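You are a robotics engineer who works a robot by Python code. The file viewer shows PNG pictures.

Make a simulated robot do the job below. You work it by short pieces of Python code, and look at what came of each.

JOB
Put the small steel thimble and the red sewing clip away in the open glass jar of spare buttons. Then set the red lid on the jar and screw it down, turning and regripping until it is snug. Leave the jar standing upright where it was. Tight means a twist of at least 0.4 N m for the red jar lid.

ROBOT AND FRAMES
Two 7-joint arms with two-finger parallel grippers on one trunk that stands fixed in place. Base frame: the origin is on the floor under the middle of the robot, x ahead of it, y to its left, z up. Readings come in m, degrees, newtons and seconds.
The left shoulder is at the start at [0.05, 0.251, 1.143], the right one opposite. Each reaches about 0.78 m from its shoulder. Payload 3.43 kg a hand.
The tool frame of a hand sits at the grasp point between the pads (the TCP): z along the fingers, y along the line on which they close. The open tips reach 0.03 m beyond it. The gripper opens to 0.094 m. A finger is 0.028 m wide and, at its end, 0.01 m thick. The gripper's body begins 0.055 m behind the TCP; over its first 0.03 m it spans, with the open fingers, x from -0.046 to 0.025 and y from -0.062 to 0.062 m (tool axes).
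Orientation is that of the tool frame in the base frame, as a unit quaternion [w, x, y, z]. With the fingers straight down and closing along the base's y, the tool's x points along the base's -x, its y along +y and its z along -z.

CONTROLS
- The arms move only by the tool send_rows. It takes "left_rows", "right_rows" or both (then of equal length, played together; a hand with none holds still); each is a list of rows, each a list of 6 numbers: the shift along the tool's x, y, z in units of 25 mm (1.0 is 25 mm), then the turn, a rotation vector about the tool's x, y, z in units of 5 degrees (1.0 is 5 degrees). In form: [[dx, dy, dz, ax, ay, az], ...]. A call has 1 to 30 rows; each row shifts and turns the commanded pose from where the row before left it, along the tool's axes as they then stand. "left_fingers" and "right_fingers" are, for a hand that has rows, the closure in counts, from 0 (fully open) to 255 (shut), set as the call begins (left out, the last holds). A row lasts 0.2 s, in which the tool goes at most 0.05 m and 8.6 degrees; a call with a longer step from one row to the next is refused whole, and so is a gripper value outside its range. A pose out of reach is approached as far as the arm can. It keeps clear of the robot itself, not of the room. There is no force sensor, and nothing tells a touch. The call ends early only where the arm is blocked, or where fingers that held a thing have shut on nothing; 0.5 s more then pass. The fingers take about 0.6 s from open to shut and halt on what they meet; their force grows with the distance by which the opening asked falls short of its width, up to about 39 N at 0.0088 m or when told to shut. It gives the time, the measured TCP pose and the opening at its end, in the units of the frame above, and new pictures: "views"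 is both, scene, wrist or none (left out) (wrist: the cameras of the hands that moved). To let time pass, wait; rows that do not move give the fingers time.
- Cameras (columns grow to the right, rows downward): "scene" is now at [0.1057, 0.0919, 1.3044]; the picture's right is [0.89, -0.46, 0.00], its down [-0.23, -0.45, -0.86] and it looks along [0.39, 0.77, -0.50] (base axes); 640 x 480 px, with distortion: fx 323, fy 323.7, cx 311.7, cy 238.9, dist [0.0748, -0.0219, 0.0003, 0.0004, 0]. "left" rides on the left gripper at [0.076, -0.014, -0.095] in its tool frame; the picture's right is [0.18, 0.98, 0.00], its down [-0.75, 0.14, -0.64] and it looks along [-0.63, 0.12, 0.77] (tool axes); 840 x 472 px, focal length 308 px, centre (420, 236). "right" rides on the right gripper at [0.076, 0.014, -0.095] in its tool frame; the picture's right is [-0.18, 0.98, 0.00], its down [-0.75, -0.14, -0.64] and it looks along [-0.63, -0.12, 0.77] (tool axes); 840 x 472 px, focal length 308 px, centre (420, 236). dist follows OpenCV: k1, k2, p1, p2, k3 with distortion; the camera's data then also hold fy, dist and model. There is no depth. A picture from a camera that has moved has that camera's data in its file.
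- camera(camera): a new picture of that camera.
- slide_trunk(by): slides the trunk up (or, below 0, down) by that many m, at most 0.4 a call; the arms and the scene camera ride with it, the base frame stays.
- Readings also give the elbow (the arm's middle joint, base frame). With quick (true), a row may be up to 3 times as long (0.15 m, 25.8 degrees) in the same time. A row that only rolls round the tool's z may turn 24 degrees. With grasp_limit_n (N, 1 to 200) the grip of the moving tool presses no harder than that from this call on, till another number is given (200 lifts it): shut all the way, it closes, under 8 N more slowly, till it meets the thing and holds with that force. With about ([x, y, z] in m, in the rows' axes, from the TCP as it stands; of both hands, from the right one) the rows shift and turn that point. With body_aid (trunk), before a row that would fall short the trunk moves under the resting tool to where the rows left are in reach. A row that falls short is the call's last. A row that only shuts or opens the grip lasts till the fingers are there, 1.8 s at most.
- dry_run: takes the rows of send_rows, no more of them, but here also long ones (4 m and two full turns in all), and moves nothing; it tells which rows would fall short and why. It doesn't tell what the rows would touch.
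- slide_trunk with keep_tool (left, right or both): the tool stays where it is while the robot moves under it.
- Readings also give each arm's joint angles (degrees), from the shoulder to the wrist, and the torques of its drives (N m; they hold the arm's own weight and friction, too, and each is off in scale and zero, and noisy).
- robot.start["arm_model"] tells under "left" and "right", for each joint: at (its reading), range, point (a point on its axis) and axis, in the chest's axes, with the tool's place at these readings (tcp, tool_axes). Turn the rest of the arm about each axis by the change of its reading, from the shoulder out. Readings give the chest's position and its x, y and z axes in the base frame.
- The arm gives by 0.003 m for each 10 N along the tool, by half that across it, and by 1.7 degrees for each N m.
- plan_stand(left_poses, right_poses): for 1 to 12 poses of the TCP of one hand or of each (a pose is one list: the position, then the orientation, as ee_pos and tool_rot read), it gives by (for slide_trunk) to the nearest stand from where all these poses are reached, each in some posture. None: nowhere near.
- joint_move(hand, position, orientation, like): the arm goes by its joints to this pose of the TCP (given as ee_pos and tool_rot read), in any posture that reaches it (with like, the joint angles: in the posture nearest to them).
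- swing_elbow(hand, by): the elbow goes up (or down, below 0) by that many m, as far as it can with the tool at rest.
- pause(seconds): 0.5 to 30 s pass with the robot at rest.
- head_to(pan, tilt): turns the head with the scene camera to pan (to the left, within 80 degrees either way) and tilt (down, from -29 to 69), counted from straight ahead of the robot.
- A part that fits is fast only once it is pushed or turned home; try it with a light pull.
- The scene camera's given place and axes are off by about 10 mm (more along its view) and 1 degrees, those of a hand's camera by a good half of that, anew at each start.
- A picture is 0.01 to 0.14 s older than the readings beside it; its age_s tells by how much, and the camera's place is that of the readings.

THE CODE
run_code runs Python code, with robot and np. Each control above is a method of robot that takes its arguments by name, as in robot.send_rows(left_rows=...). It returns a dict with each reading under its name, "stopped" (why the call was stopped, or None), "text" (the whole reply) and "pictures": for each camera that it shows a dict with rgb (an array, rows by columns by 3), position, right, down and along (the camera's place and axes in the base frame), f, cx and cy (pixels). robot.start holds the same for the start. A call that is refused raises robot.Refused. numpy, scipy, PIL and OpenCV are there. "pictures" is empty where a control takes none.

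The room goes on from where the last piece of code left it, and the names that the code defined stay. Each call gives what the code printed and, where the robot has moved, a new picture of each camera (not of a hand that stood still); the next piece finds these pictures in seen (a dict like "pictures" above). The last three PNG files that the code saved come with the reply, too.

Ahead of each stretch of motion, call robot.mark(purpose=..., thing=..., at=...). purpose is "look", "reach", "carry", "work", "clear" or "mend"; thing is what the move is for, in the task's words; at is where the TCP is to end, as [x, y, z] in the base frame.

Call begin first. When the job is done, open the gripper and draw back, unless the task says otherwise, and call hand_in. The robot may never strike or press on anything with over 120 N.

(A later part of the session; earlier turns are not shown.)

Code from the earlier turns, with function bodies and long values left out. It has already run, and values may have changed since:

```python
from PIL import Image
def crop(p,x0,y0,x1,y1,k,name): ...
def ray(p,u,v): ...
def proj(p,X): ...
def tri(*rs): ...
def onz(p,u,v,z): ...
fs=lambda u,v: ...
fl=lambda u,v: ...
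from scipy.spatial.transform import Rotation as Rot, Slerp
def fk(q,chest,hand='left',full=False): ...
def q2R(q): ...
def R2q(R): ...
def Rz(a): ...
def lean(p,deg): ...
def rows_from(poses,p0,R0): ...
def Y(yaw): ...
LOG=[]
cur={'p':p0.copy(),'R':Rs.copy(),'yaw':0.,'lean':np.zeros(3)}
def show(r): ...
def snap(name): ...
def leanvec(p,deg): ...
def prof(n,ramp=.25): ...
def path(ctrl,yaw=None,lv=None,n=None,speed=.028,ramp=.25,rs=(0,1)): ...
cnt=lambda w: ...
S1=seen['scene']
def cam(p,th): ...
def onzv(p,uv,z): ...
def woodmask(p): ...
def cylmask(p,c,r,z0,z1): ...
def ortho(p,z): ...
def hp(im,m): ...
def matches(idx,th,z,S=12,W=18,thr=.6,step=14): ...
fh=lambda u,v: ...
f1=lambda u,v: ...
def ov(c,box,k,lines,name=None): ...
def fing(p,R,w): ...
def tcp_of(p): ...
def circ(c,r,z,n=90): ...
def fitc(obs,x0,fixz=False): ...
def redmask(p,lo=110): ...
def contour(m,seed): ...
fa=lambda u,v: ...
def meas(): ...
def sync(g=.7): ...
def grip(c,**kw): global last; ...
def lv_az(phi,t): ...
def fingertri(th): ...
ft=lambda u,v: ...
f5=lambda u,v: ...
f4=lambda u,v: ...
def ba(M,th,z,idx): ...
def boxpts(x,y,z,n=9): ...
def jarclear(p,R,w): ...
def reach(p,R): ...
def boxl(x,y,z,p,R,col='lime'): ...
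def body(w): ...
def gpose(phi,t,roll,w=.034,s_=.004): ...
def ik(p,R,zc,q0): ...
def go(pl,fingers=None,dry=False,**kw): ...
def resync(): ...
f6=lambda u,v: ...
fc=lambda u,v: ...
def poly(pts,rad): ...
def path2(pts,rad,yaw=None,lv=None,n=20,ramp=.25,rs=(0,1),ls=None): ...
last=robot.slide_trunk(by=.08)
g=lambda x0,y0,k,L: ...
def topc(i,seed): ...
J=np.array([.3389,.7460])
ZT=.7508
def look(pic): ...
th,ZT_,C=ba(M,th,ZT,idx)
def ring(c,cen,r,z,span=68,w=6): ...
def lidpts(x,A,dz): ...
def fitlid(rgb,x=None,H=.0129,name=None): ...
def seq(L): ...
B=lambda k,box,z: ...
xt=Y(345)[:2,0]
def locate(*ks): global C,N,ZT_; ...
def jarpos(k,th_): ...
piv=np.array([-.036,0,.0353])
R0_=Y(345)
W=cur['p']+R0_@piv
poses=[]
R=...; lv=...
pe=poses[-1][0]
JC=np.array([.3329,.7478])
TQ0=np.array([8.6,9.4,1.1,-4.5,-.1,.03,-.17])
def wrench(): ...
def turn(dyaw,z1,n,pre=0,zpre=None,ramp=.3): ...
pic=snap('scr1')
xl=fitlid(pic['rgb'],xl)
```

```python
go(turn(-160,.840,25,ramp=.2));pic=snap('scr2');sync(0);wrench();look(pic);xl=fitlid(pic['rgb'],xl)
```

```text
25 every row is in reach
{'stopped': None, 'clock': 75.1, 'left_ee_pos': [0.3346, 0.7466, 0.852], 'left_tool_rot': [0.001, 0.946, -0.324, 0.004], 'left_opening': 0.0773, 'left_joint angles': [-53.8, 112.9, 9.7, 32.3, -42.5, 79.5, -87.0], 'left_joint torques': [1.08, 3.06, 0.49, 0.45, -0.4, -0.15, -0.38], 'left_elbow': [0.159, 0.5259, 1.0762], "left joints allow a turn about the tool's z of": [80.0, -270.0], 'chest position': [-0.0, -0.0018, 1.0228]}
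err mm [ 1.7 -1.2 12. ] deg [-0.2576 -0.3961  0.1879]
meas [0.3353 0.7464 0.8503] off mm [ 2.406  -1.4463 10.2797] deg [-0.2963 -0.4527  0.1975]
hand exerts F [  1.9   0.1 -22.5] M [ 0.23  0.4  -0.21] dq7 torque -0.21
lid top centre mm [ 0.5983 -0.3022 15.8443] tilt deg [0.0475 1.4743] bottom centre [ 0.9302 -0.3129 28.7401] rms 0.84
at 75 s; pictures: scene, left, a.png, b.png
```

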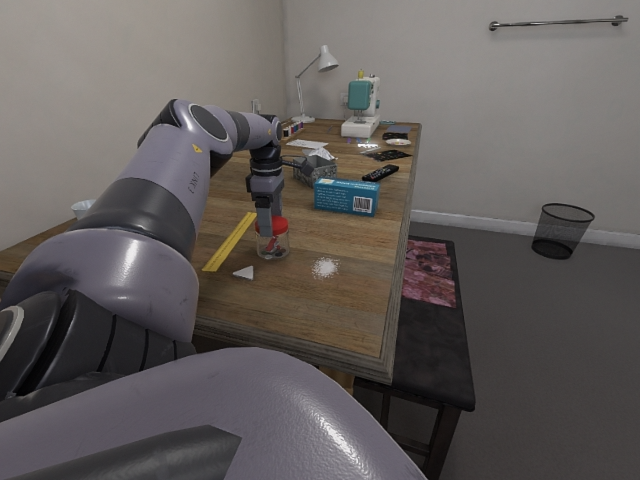

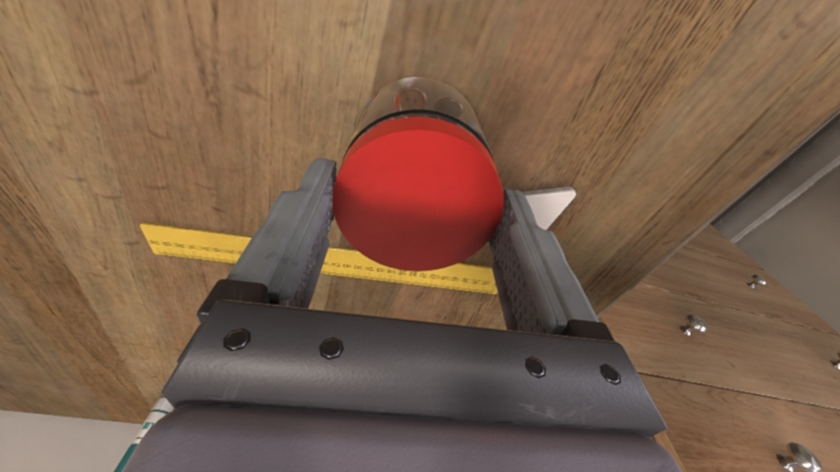

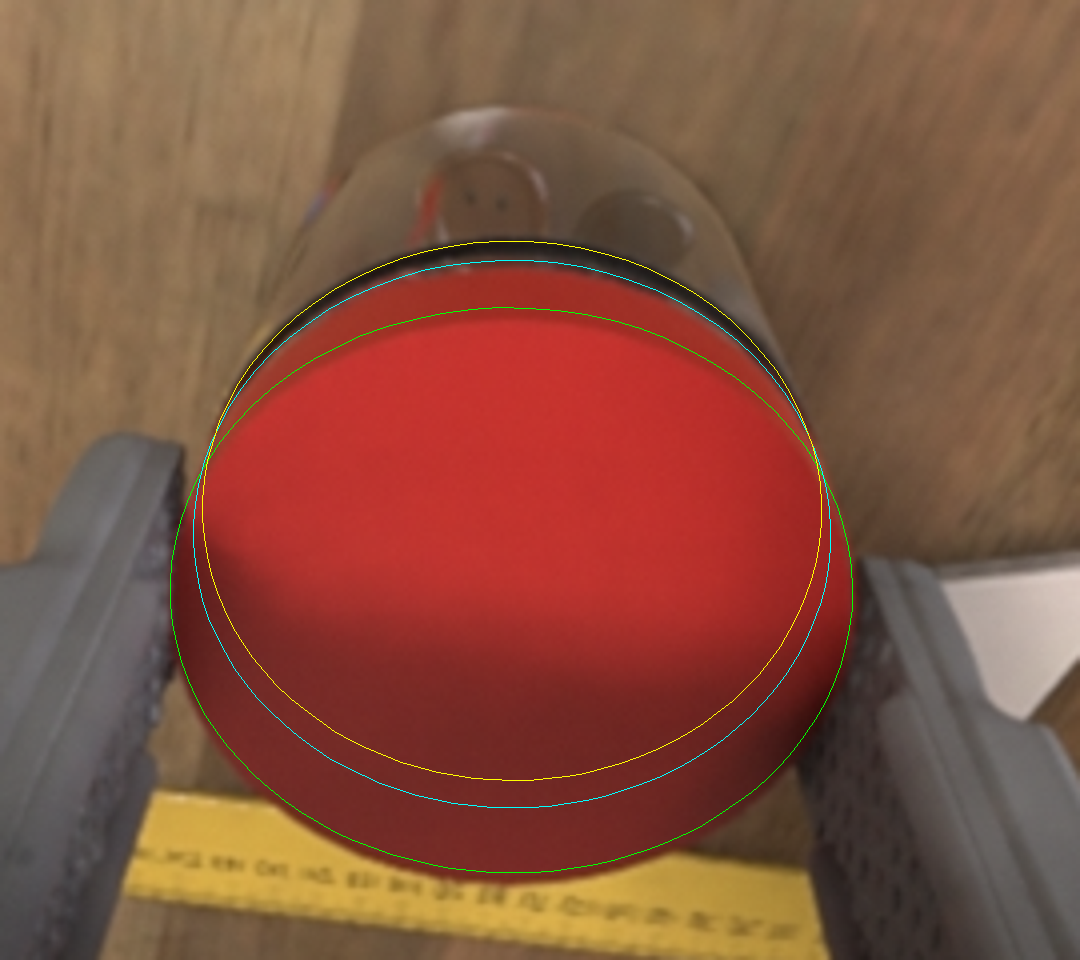

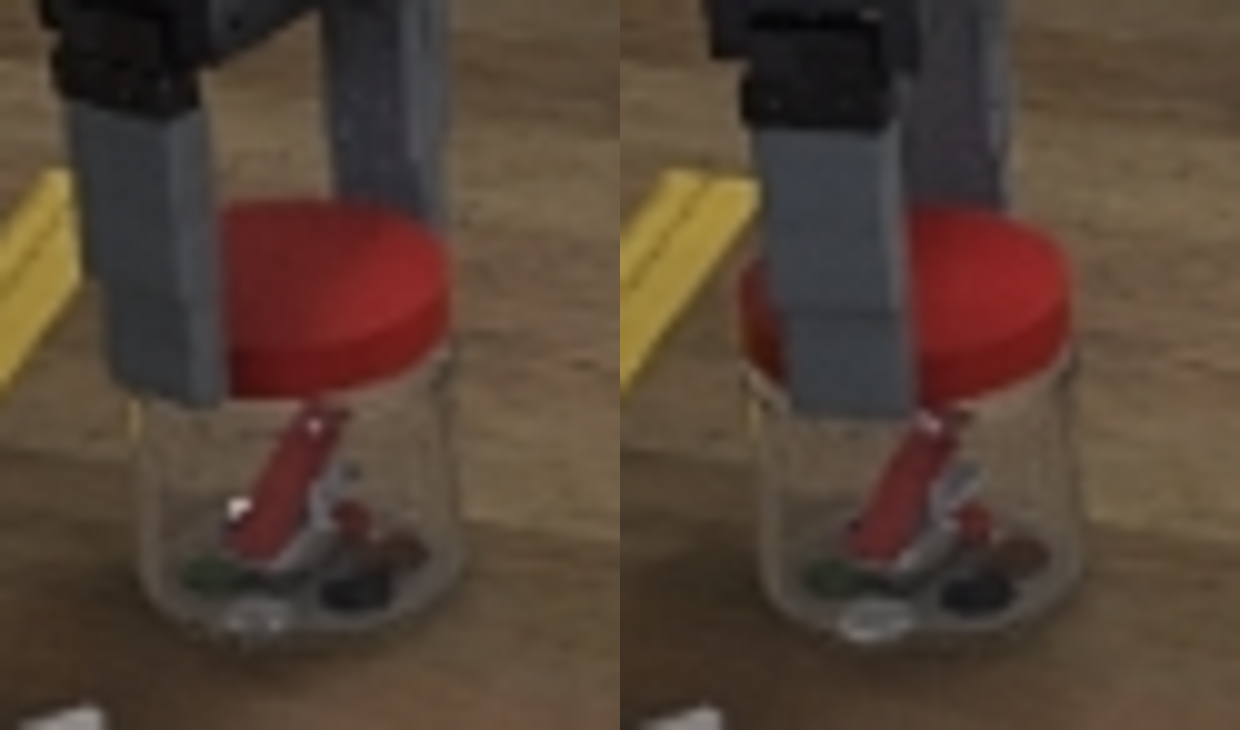

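```python
go(turn(-38,.838,8,ramp=.3));pic=snap('scr3');sync(0);wrench();look(pic);xl=fitlid(pic['rgb'],xl)
```

```text
8 every row is in reach
{'stopped': None, 'clock': 76.9, 'left_ee_pos': [0.335, 0.7455, 0.85], 'left_tool_rot': [0.001, 0.792, -0.61, 0.002], 'left_opening': 0.0773, 'left_joint angles': [-54.5, 112.2, 13.0, 32.4, -45.6, 80.2, -123.7], 'left_joint torques': [1.24, 2.94, 0.28, 1.16, -0.27, -0.75, -0.64], 'left_elbow': [0.1544, 0.5248, 1.0743], "left joints allow a turn about the tool's z of": [50.0, -310.0], 'chest position': [-0.0004, -0.0026, 1.0227]}
err mm [ 2.1 -2.3 12. ] deg [-0.2315 -0.1101  0.7929]
meas [0.3349 0.7444 0.8496] off mm [ 2.0321 -3.3716 11.5906] deg [-0.3127 -0.0786  0.7707]
hand exerts F [  3.8   1.1 -26.3] M [ 0.33  0.31 -0.47] dq7 torque -0.47
lid top centre mm [ 0.4789 -0.2828 15.929 ] tilt deg [0.1536 1.7003] bottom centre [ 0.8617 -0.3174 28.8233] rms 0.88
at 77 s; pictures: scene, left, a.png, b.png
```

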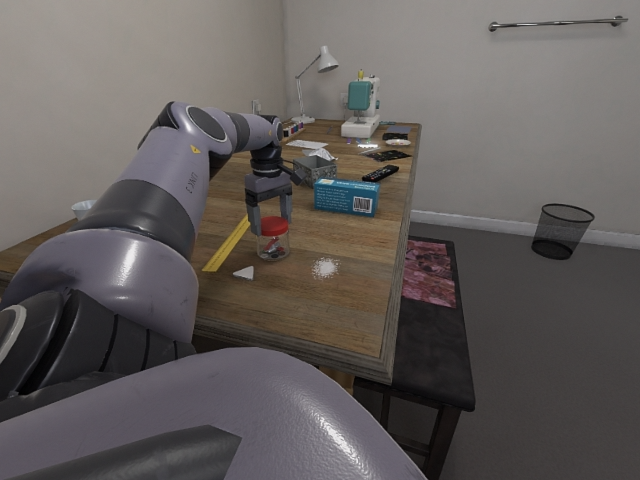

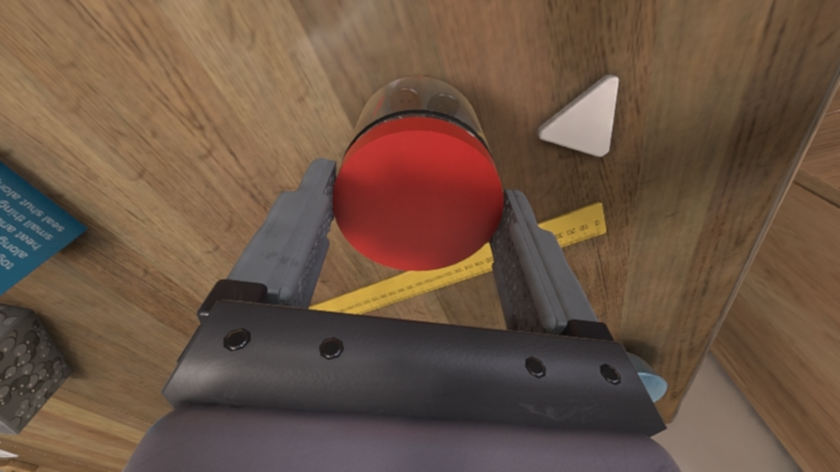

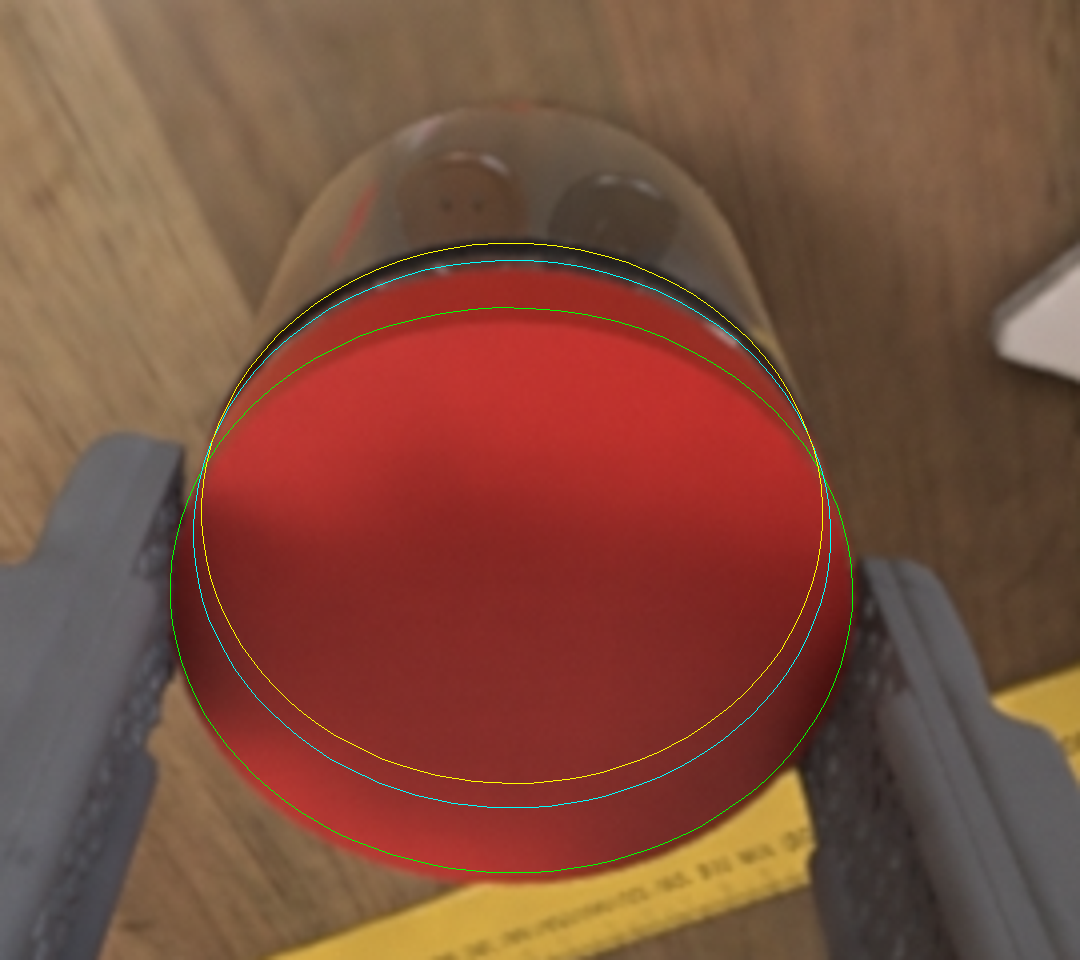

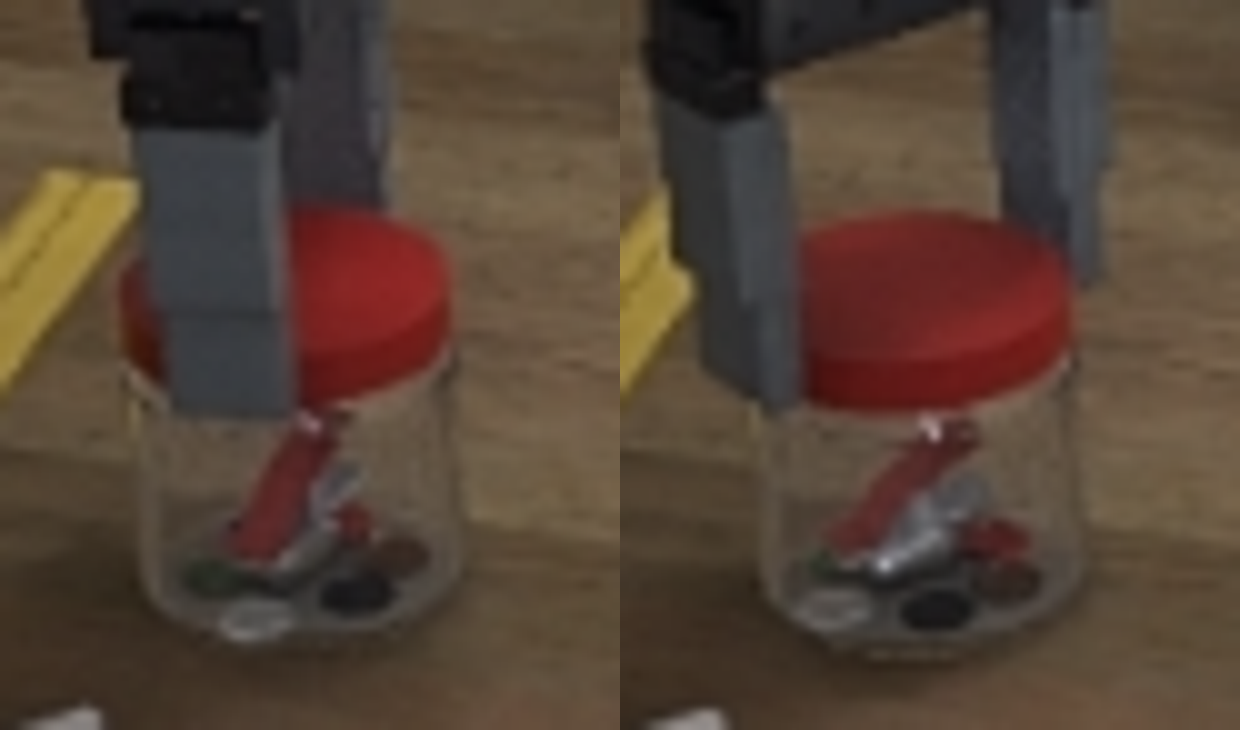

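```python
JC=JC+[-.001,.0025]
go(turn(-11,.828,5,pre=4,zpre=.828,ramp=.3));pic=snap('scr4');sync(0);wrench();look(pic);xl=fitlid(pic['rgb'],xl)
```

```text
9 every row is in reach
{'stopped': None, 'clock': 78.9, 'left_ee_pos': [0.3349, 0.7448, 0.8507], 'left_tool_rot': [-0.001, 0.734, -0.679, 0.003], 'left_opening': 0.0774, 'left_joint angles': [-57.1, 112.3, 14.8, 30.7, -45.0, 80.4, -134.9], 'left_joint torques': [-4.26, -1.06, -0.99, 4.17, -0.26, -1.57, -0.87], 'left_elbow': [0.1587, 0.5236, 1.0681], "left joints allow a turn about the tool's z of": [40.0, -320.0], 'chest position': [-0.0021, -0.0033, 1.0239]}
err mm [ 3.  -5.5 22.7] deg [-0.1535 -0.3283  1.4581]
meas [0.3344 0.7452 0.8489] off mm [ 2.5448 -5.083  20.9497] deg [-0.1949 -0.1756  1.4411]
hand exerts F [  5.8   4.4 -45. ] M [ 0.19  0.18 -0.7 ] dq7 torque -0.7
lid top centre mm [ 0.6275 -0.2082 15.5674] tilt deg [0.122  1.9914] bottom centre [ 1.0758 -0.2356 28.4595] rms 0.93
at 79 s; pictures: scene, left, a.png, b.png
```

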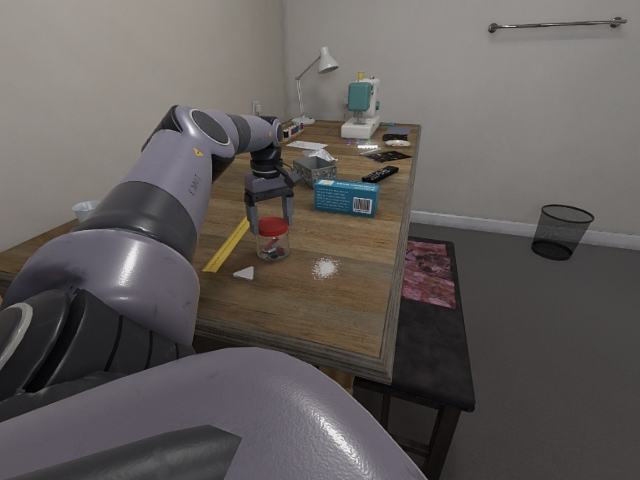

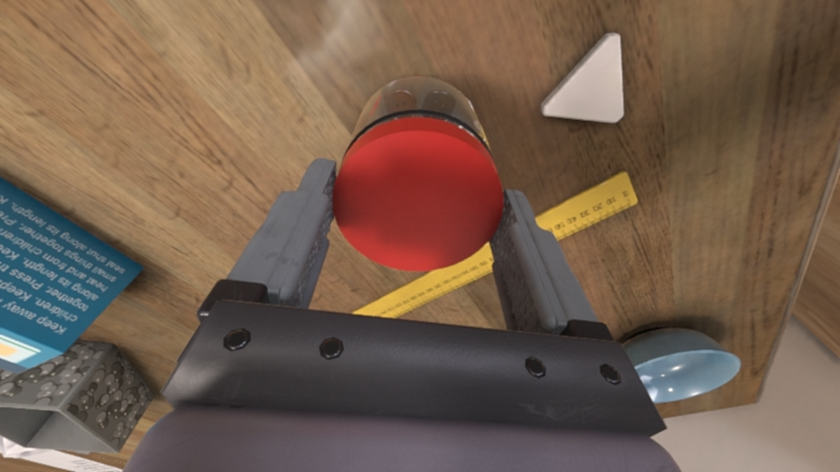

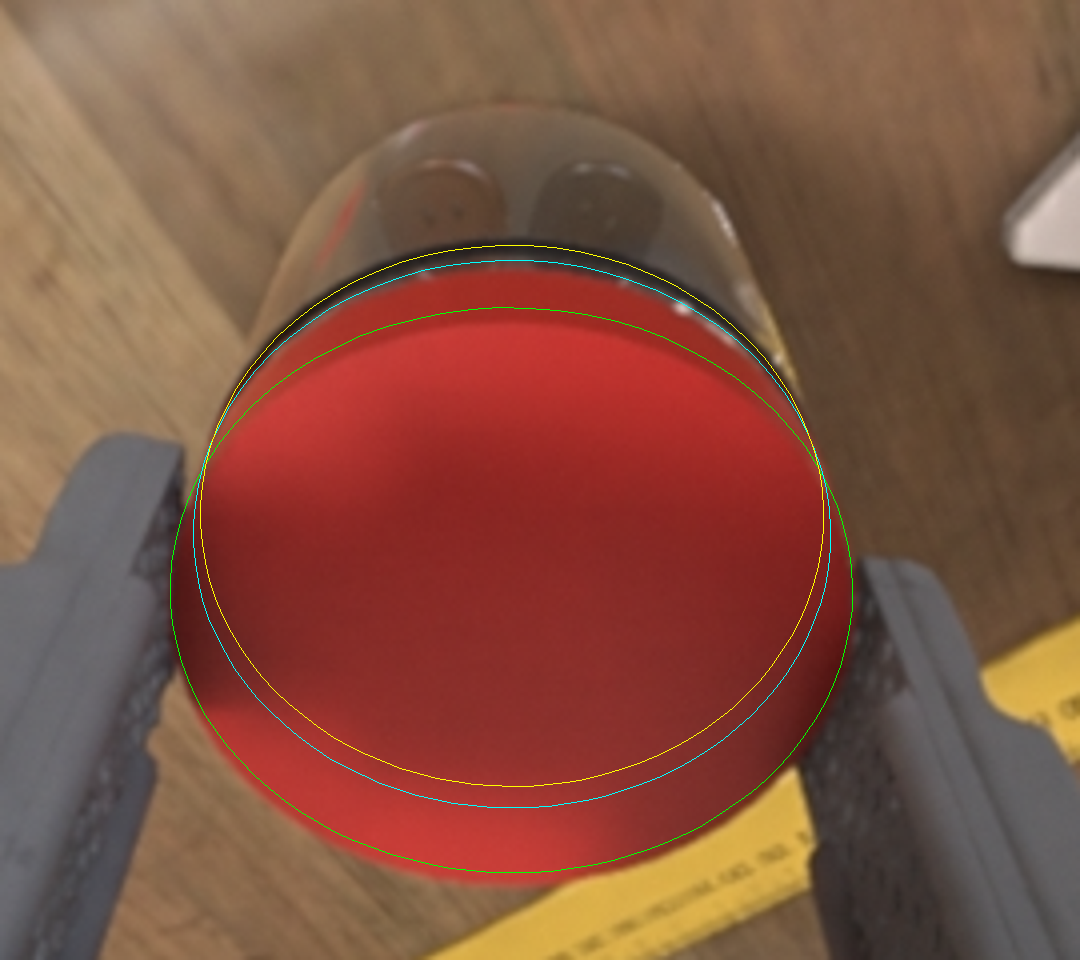

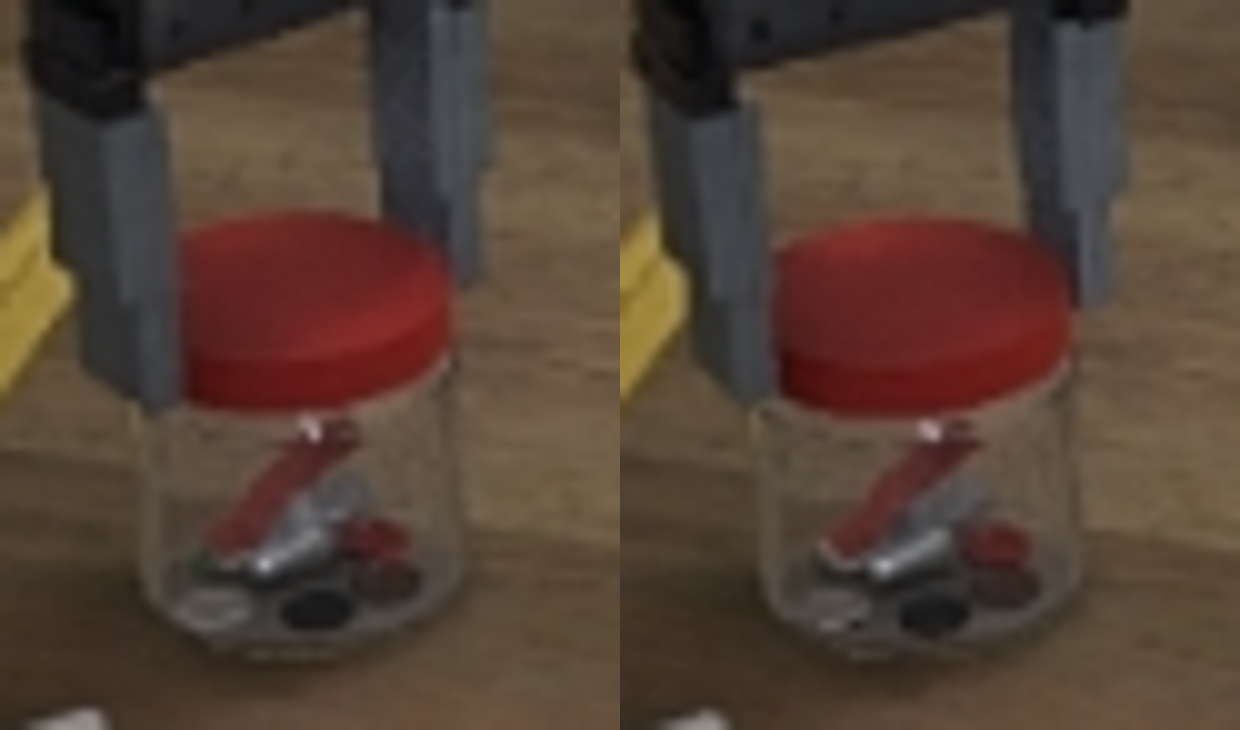

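```python
JC=JC+[-.001,.0008]
go(turn(-6,.823,4,pre=3,zpre=.823,ramp=.3));pic=snap('scr5');sync(0);wrench();look(pic);xl=fitlid(pic['rgb'],xl)
N={l[0]:i for i,l in enumerate(LOG)}
Image.fromarray(np.vstack([B(k,(360,72,480,122),8) for k in('scr3','scr4','scr5')])).save('c.png')
```

```text
7 every row is in reach
{'stopped': None, 'clock': 80.4, 'left_ee_pos': [0.3342, 0.747, 0.8494], 'left_tool_rot': [0.005, -0.699, 0.715, -0.003], 'left_opening': 0.0774, 'left_joint angles': [-57.8, 112.2, 15.6, 30.4, -45.0, 80.0, -140.8], 'left_joint torques': [-6.68, -2.61, -1.78, 5.96, -0.32, -1.38, -0.93], 'left_elbow': [0.1609, 0.5243, 1.0692], "left joints allow a turn about the tool's z of": [30.0, -330.0], 'chest position': [-0.0024, -0.0057, 1.0228]}
err mm [ 3.3 -4.1 26.4] deg [ 0.145  -0.6523  1.7034]
meas [0.3342 0.7456 0.8473] off mm [ 3.3221 -5.4586 24.2608] deg [ 0.0618 -0.5258  1.6454]
hand exerts F [  5.9   3.8 -52.6] M [ 0.23  0.27 -0.76] dq7 torque -0.76
lid top centre mm [ 0.7596 -0.2328 14.5942] tilt deg [-0.2818  2.2264] bottom centre [ 1.2607 -0.1694 27.4843] rms 0.9
at 80 s; pictures: scene, left, a.png, b.png, c.png
```

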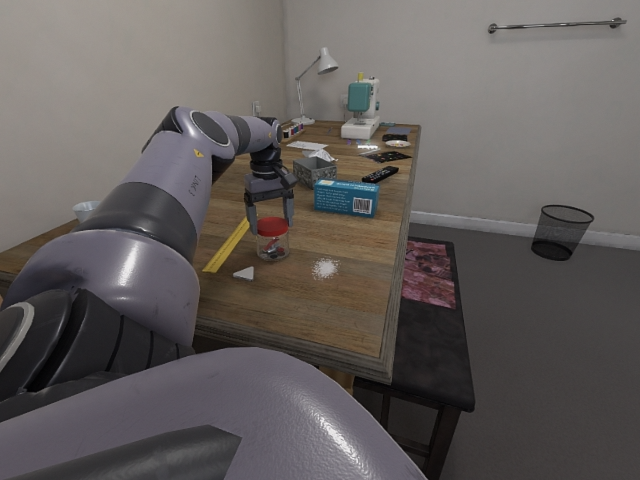

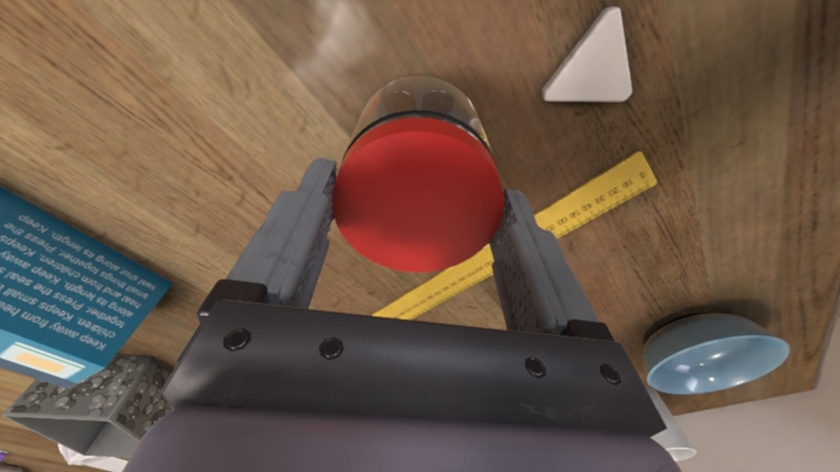

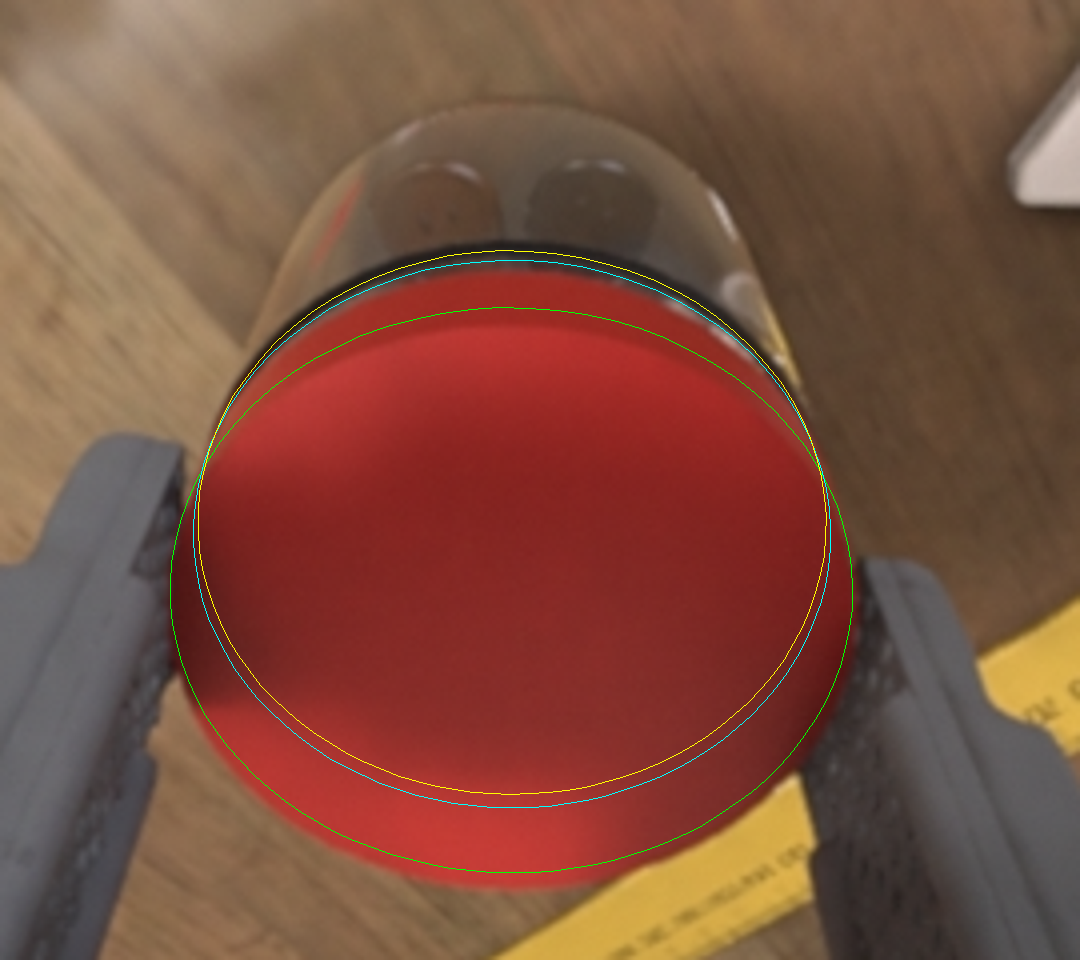

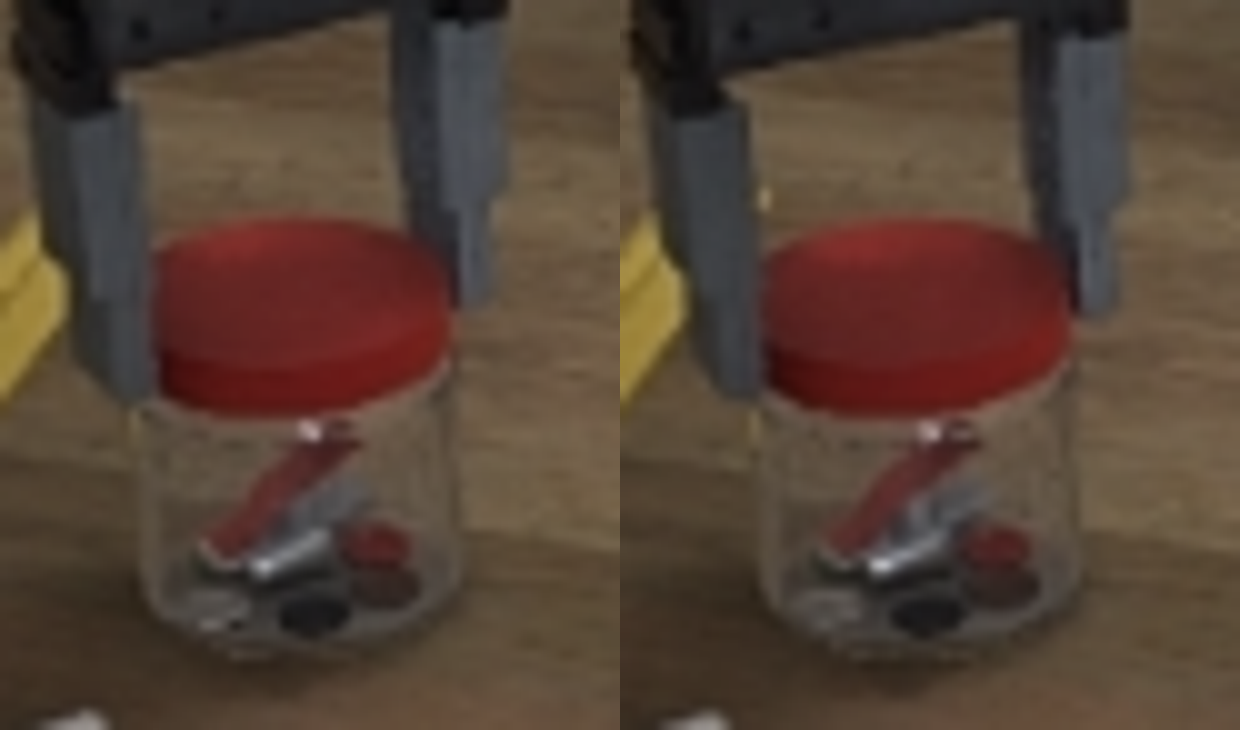

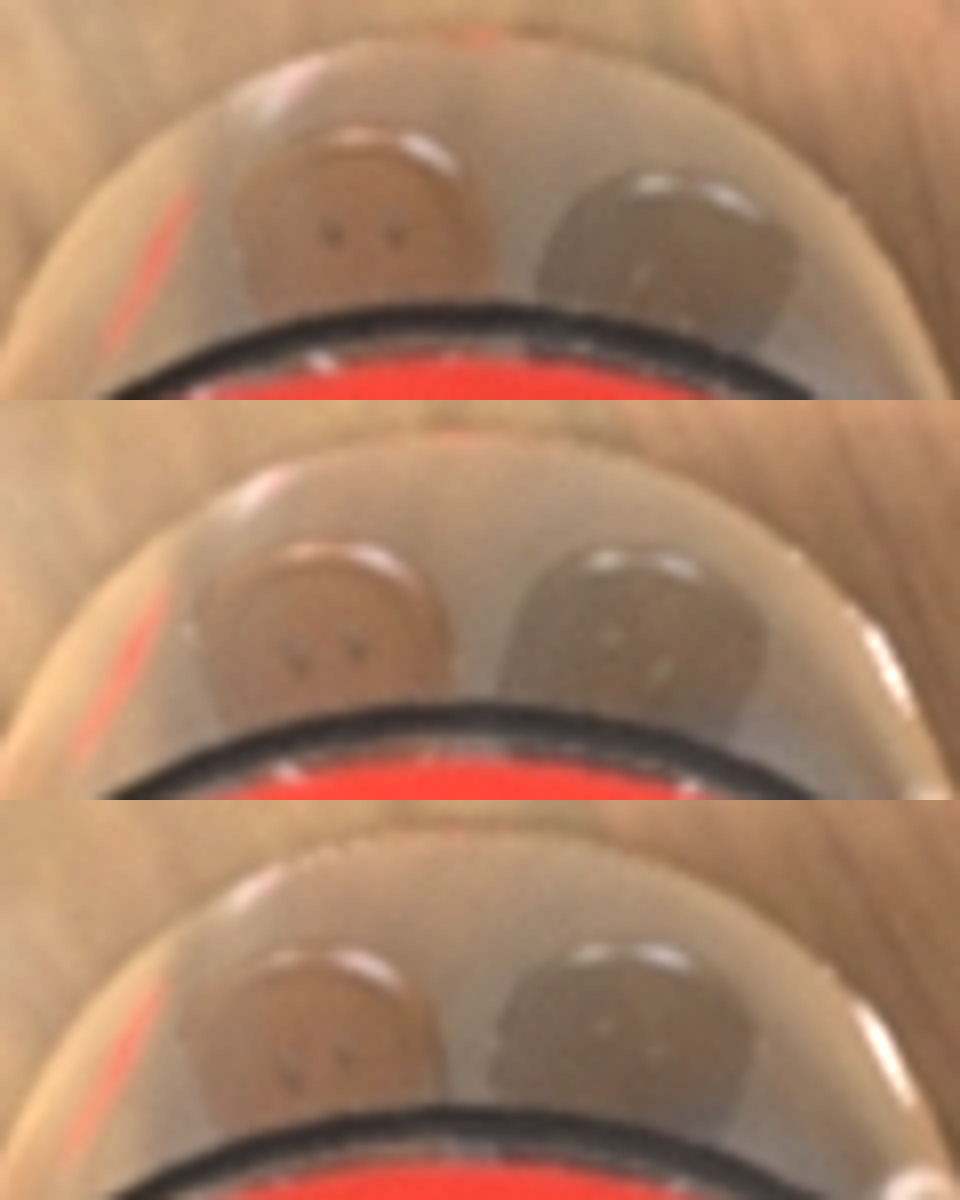

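```python
robot.mark(purpose='carry',thing='glass jar',at=[.3384,.7452,.848])
a=cur['p'].copy();b=np.array([.3345,.7462,.8495]);c_=np.array([.3388,.7456,.8495]);y0=cur['yaw']
L=[(a+(b-a)*f,y0+1.4*f) for f in prof(6,.35)]+[(b+(c_-b)*f,y0+1.4+45*f) for f in prof(8,.3)]+[(c_-[0,0,.001],y0+46.4),(c_-[0,0,.0017],y0+46.4)]
go(seq(L));pic=snap('back');sync(0);wrench();look(pic)
N={l[0]:i for i,l in enumerate(LOG)}
Image.fromarray(np.vstack([B(k,(360,72,480,122),8) for k in('scr5','back')])).save('c.png')
```

```text
16 every row is in reach
{'stopped': None, 'clock': 83.8, 'left_ee_pos': [0.3402, 0.7459, 0.8499], 'left_tool_rot': [-0.004, 0.919, -0.395, 0.0], 'left_opening': 0.0774, 'left_joint angles': [-53.0, 113.4, 8.8, 33.6, -42.9, 78.6, -94.8], 'left_joint torques': [6.87, 6.91, 1.5, -2.37, -0.22, 0.31, -0.12], 'left_elbow': [0.1583, 0.5244, 1.0826], "left joints allow a turn about the tool's z of": [80.0, -280.0], 'chest position': [0.0001, 0.0003, 1.0234]}
err mm [1.4 0.3 2.1] deg [ 0.4209 -0.1813  0.0825]
meas [0.3399 0.7458 0.8493] off mm [1.0745 0.2374 1.5276] deg [ 0.3898 -0.2191  0.0056]
hand exerts F [ 0.  -2.  -6.4] M [0.29 0.24 0.05] dq7 torque 0.05
at 84 s; pictures: scene, right, left, a.png, b.png, c.png
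```

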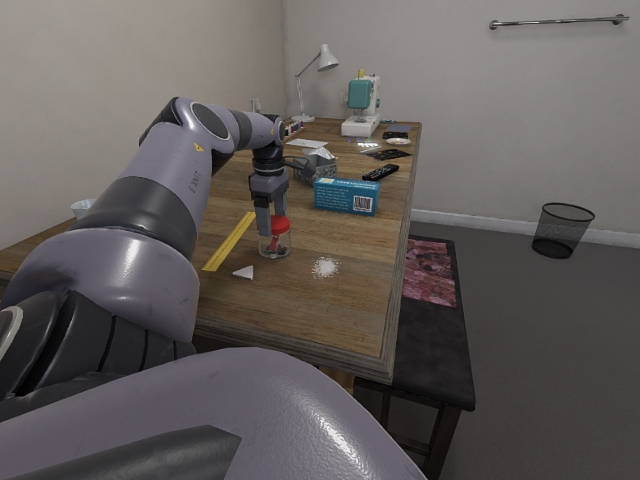

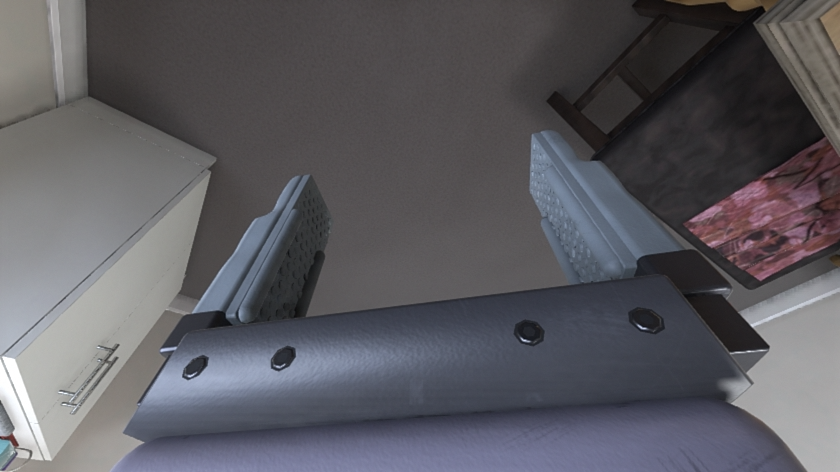

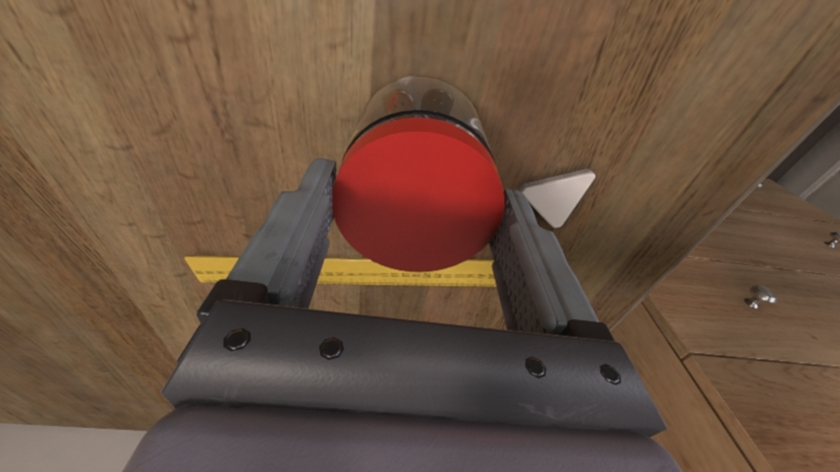

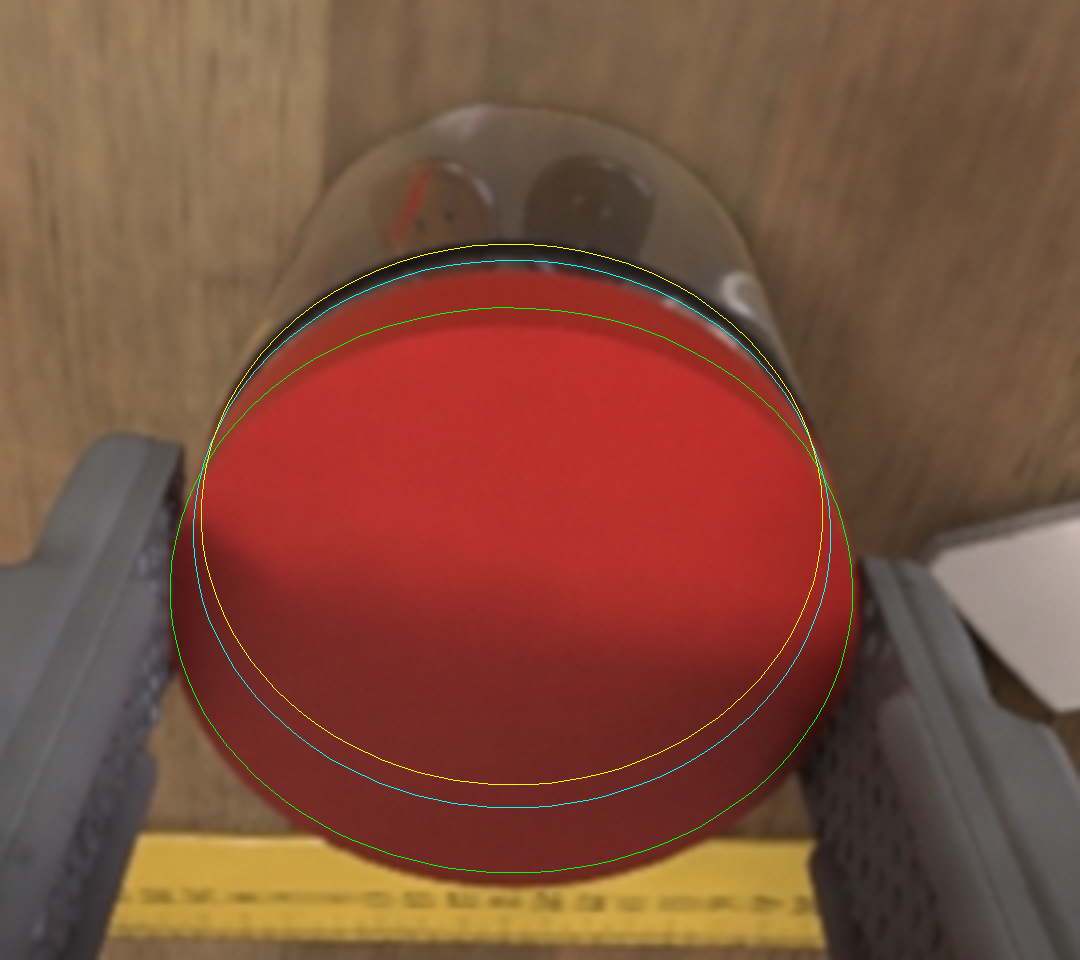

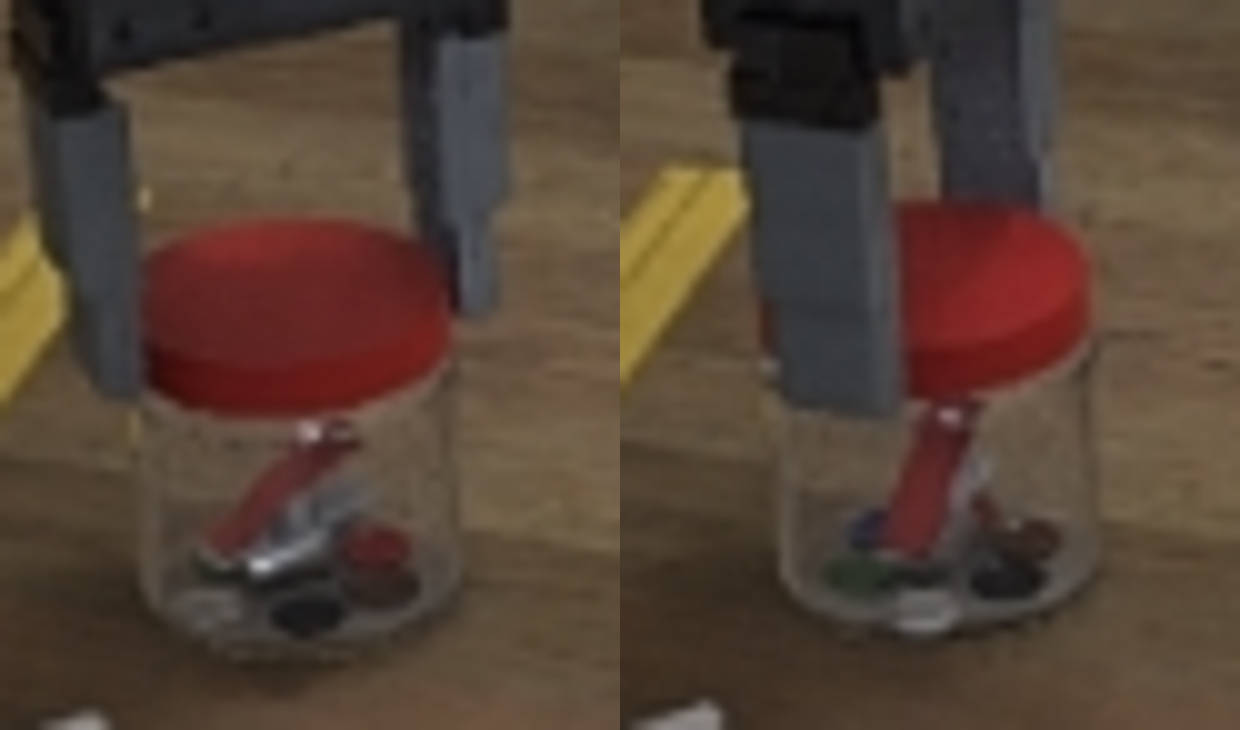

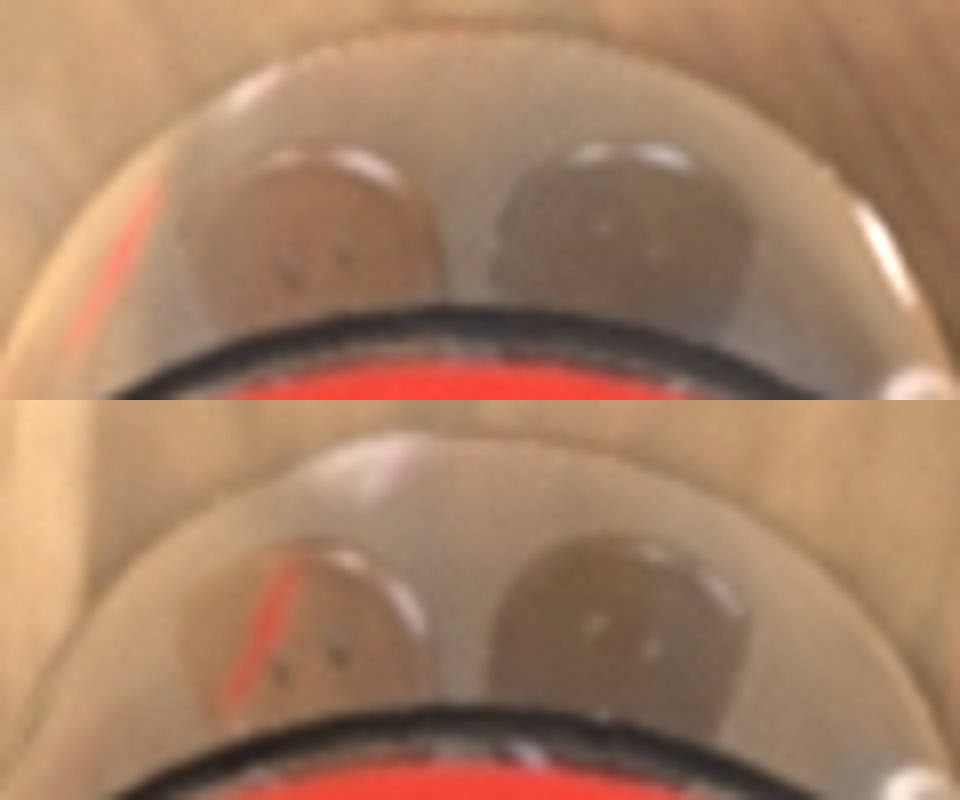

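```python
robot.mark(purpose='clear',thing='red lid',at=[.30,.62,.97])
grip(0)
assert last['left_opening']>.088
go(path2([[*cur['p'][:2],.92],[.30,.62,.97]],[(.04,.06)],n=13,ramp=.35));pic=snap('end');sync(0)
sc=robot.camera(camera='scene')['pictures']['scene']
Image.fromarray(np.vstack([ov(q,(195,195,375,300),6,[]) for q in(S1,sc)])).save('a.png')
c=cam(pic,th);u,v=proj(c,[*J,.79])[0].astype(int);print(u,v)
ov(c,(max(u-100,0),max(v-80,0),max(u-100,0)+200,max(v-80,0)+160),5,[(circ([.3384,.7453],.039,ZT),'cyan'),(circ([.3384,.7453],.039,.832),'lime')],'b.png')
```

```text
{'stopped': None, 'clock': 84.5, 'left_ee_pos': [0.3384, 0.7463, 0.8469], 'left_tool_rot': [0.001, 0.919, -0.395, 0.0], 'left_opening': 0.0939, 'left_joint angles': [-53.5, 113.2, 8.9, 33.4, -42.7, 78.7, -94.9], 'left_joint torques': [7.3, 9.4, 3.1, -3.93, 0.05, 0.19, -0.23], 'left_elbow': [0.1612, 0.5214, 1.0794], "left joints allow a turn about the tool's z of": [80.0, -280.0], 'chest position': [0.0002, 0.0007, 1.0232]}
13 every row is in reach
{'stopped': None, 'clock': 87.3, 'left_ee_pos': [0.2995, 0.6199, 0.9693], 'left_tool_rot': [0.001, 0.918, -0.396, 0.0], 'left_opening': 0.0939, 'left_joint angles': [14.8, 120.0, -24.6, 82.9, -60.3, 86.8, -64.9], 'left_joint torques': [4.43, 12.21, 6.16, -2.18, 0.04, 0.2, -0.17], 'left_elbow': [0.0299, 0.5118, 1.162], "left joints allow a turn about the tool's z of": [110.0, -260.0], 'chest position': [0.0002, 0.0007, 1.0237]}
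err mm [-0.5 -0.1 -0.7] deg [-0.1053  0.0453 -0.0681]
meas [0.2995 0.6201 0.9693] off mm [-0.4821  0.1459 -0.7431] deg [-0.0081  0.0321 -0.0118]
286 146
at 87 s; pictures: scene, left, a.png, b.png
```

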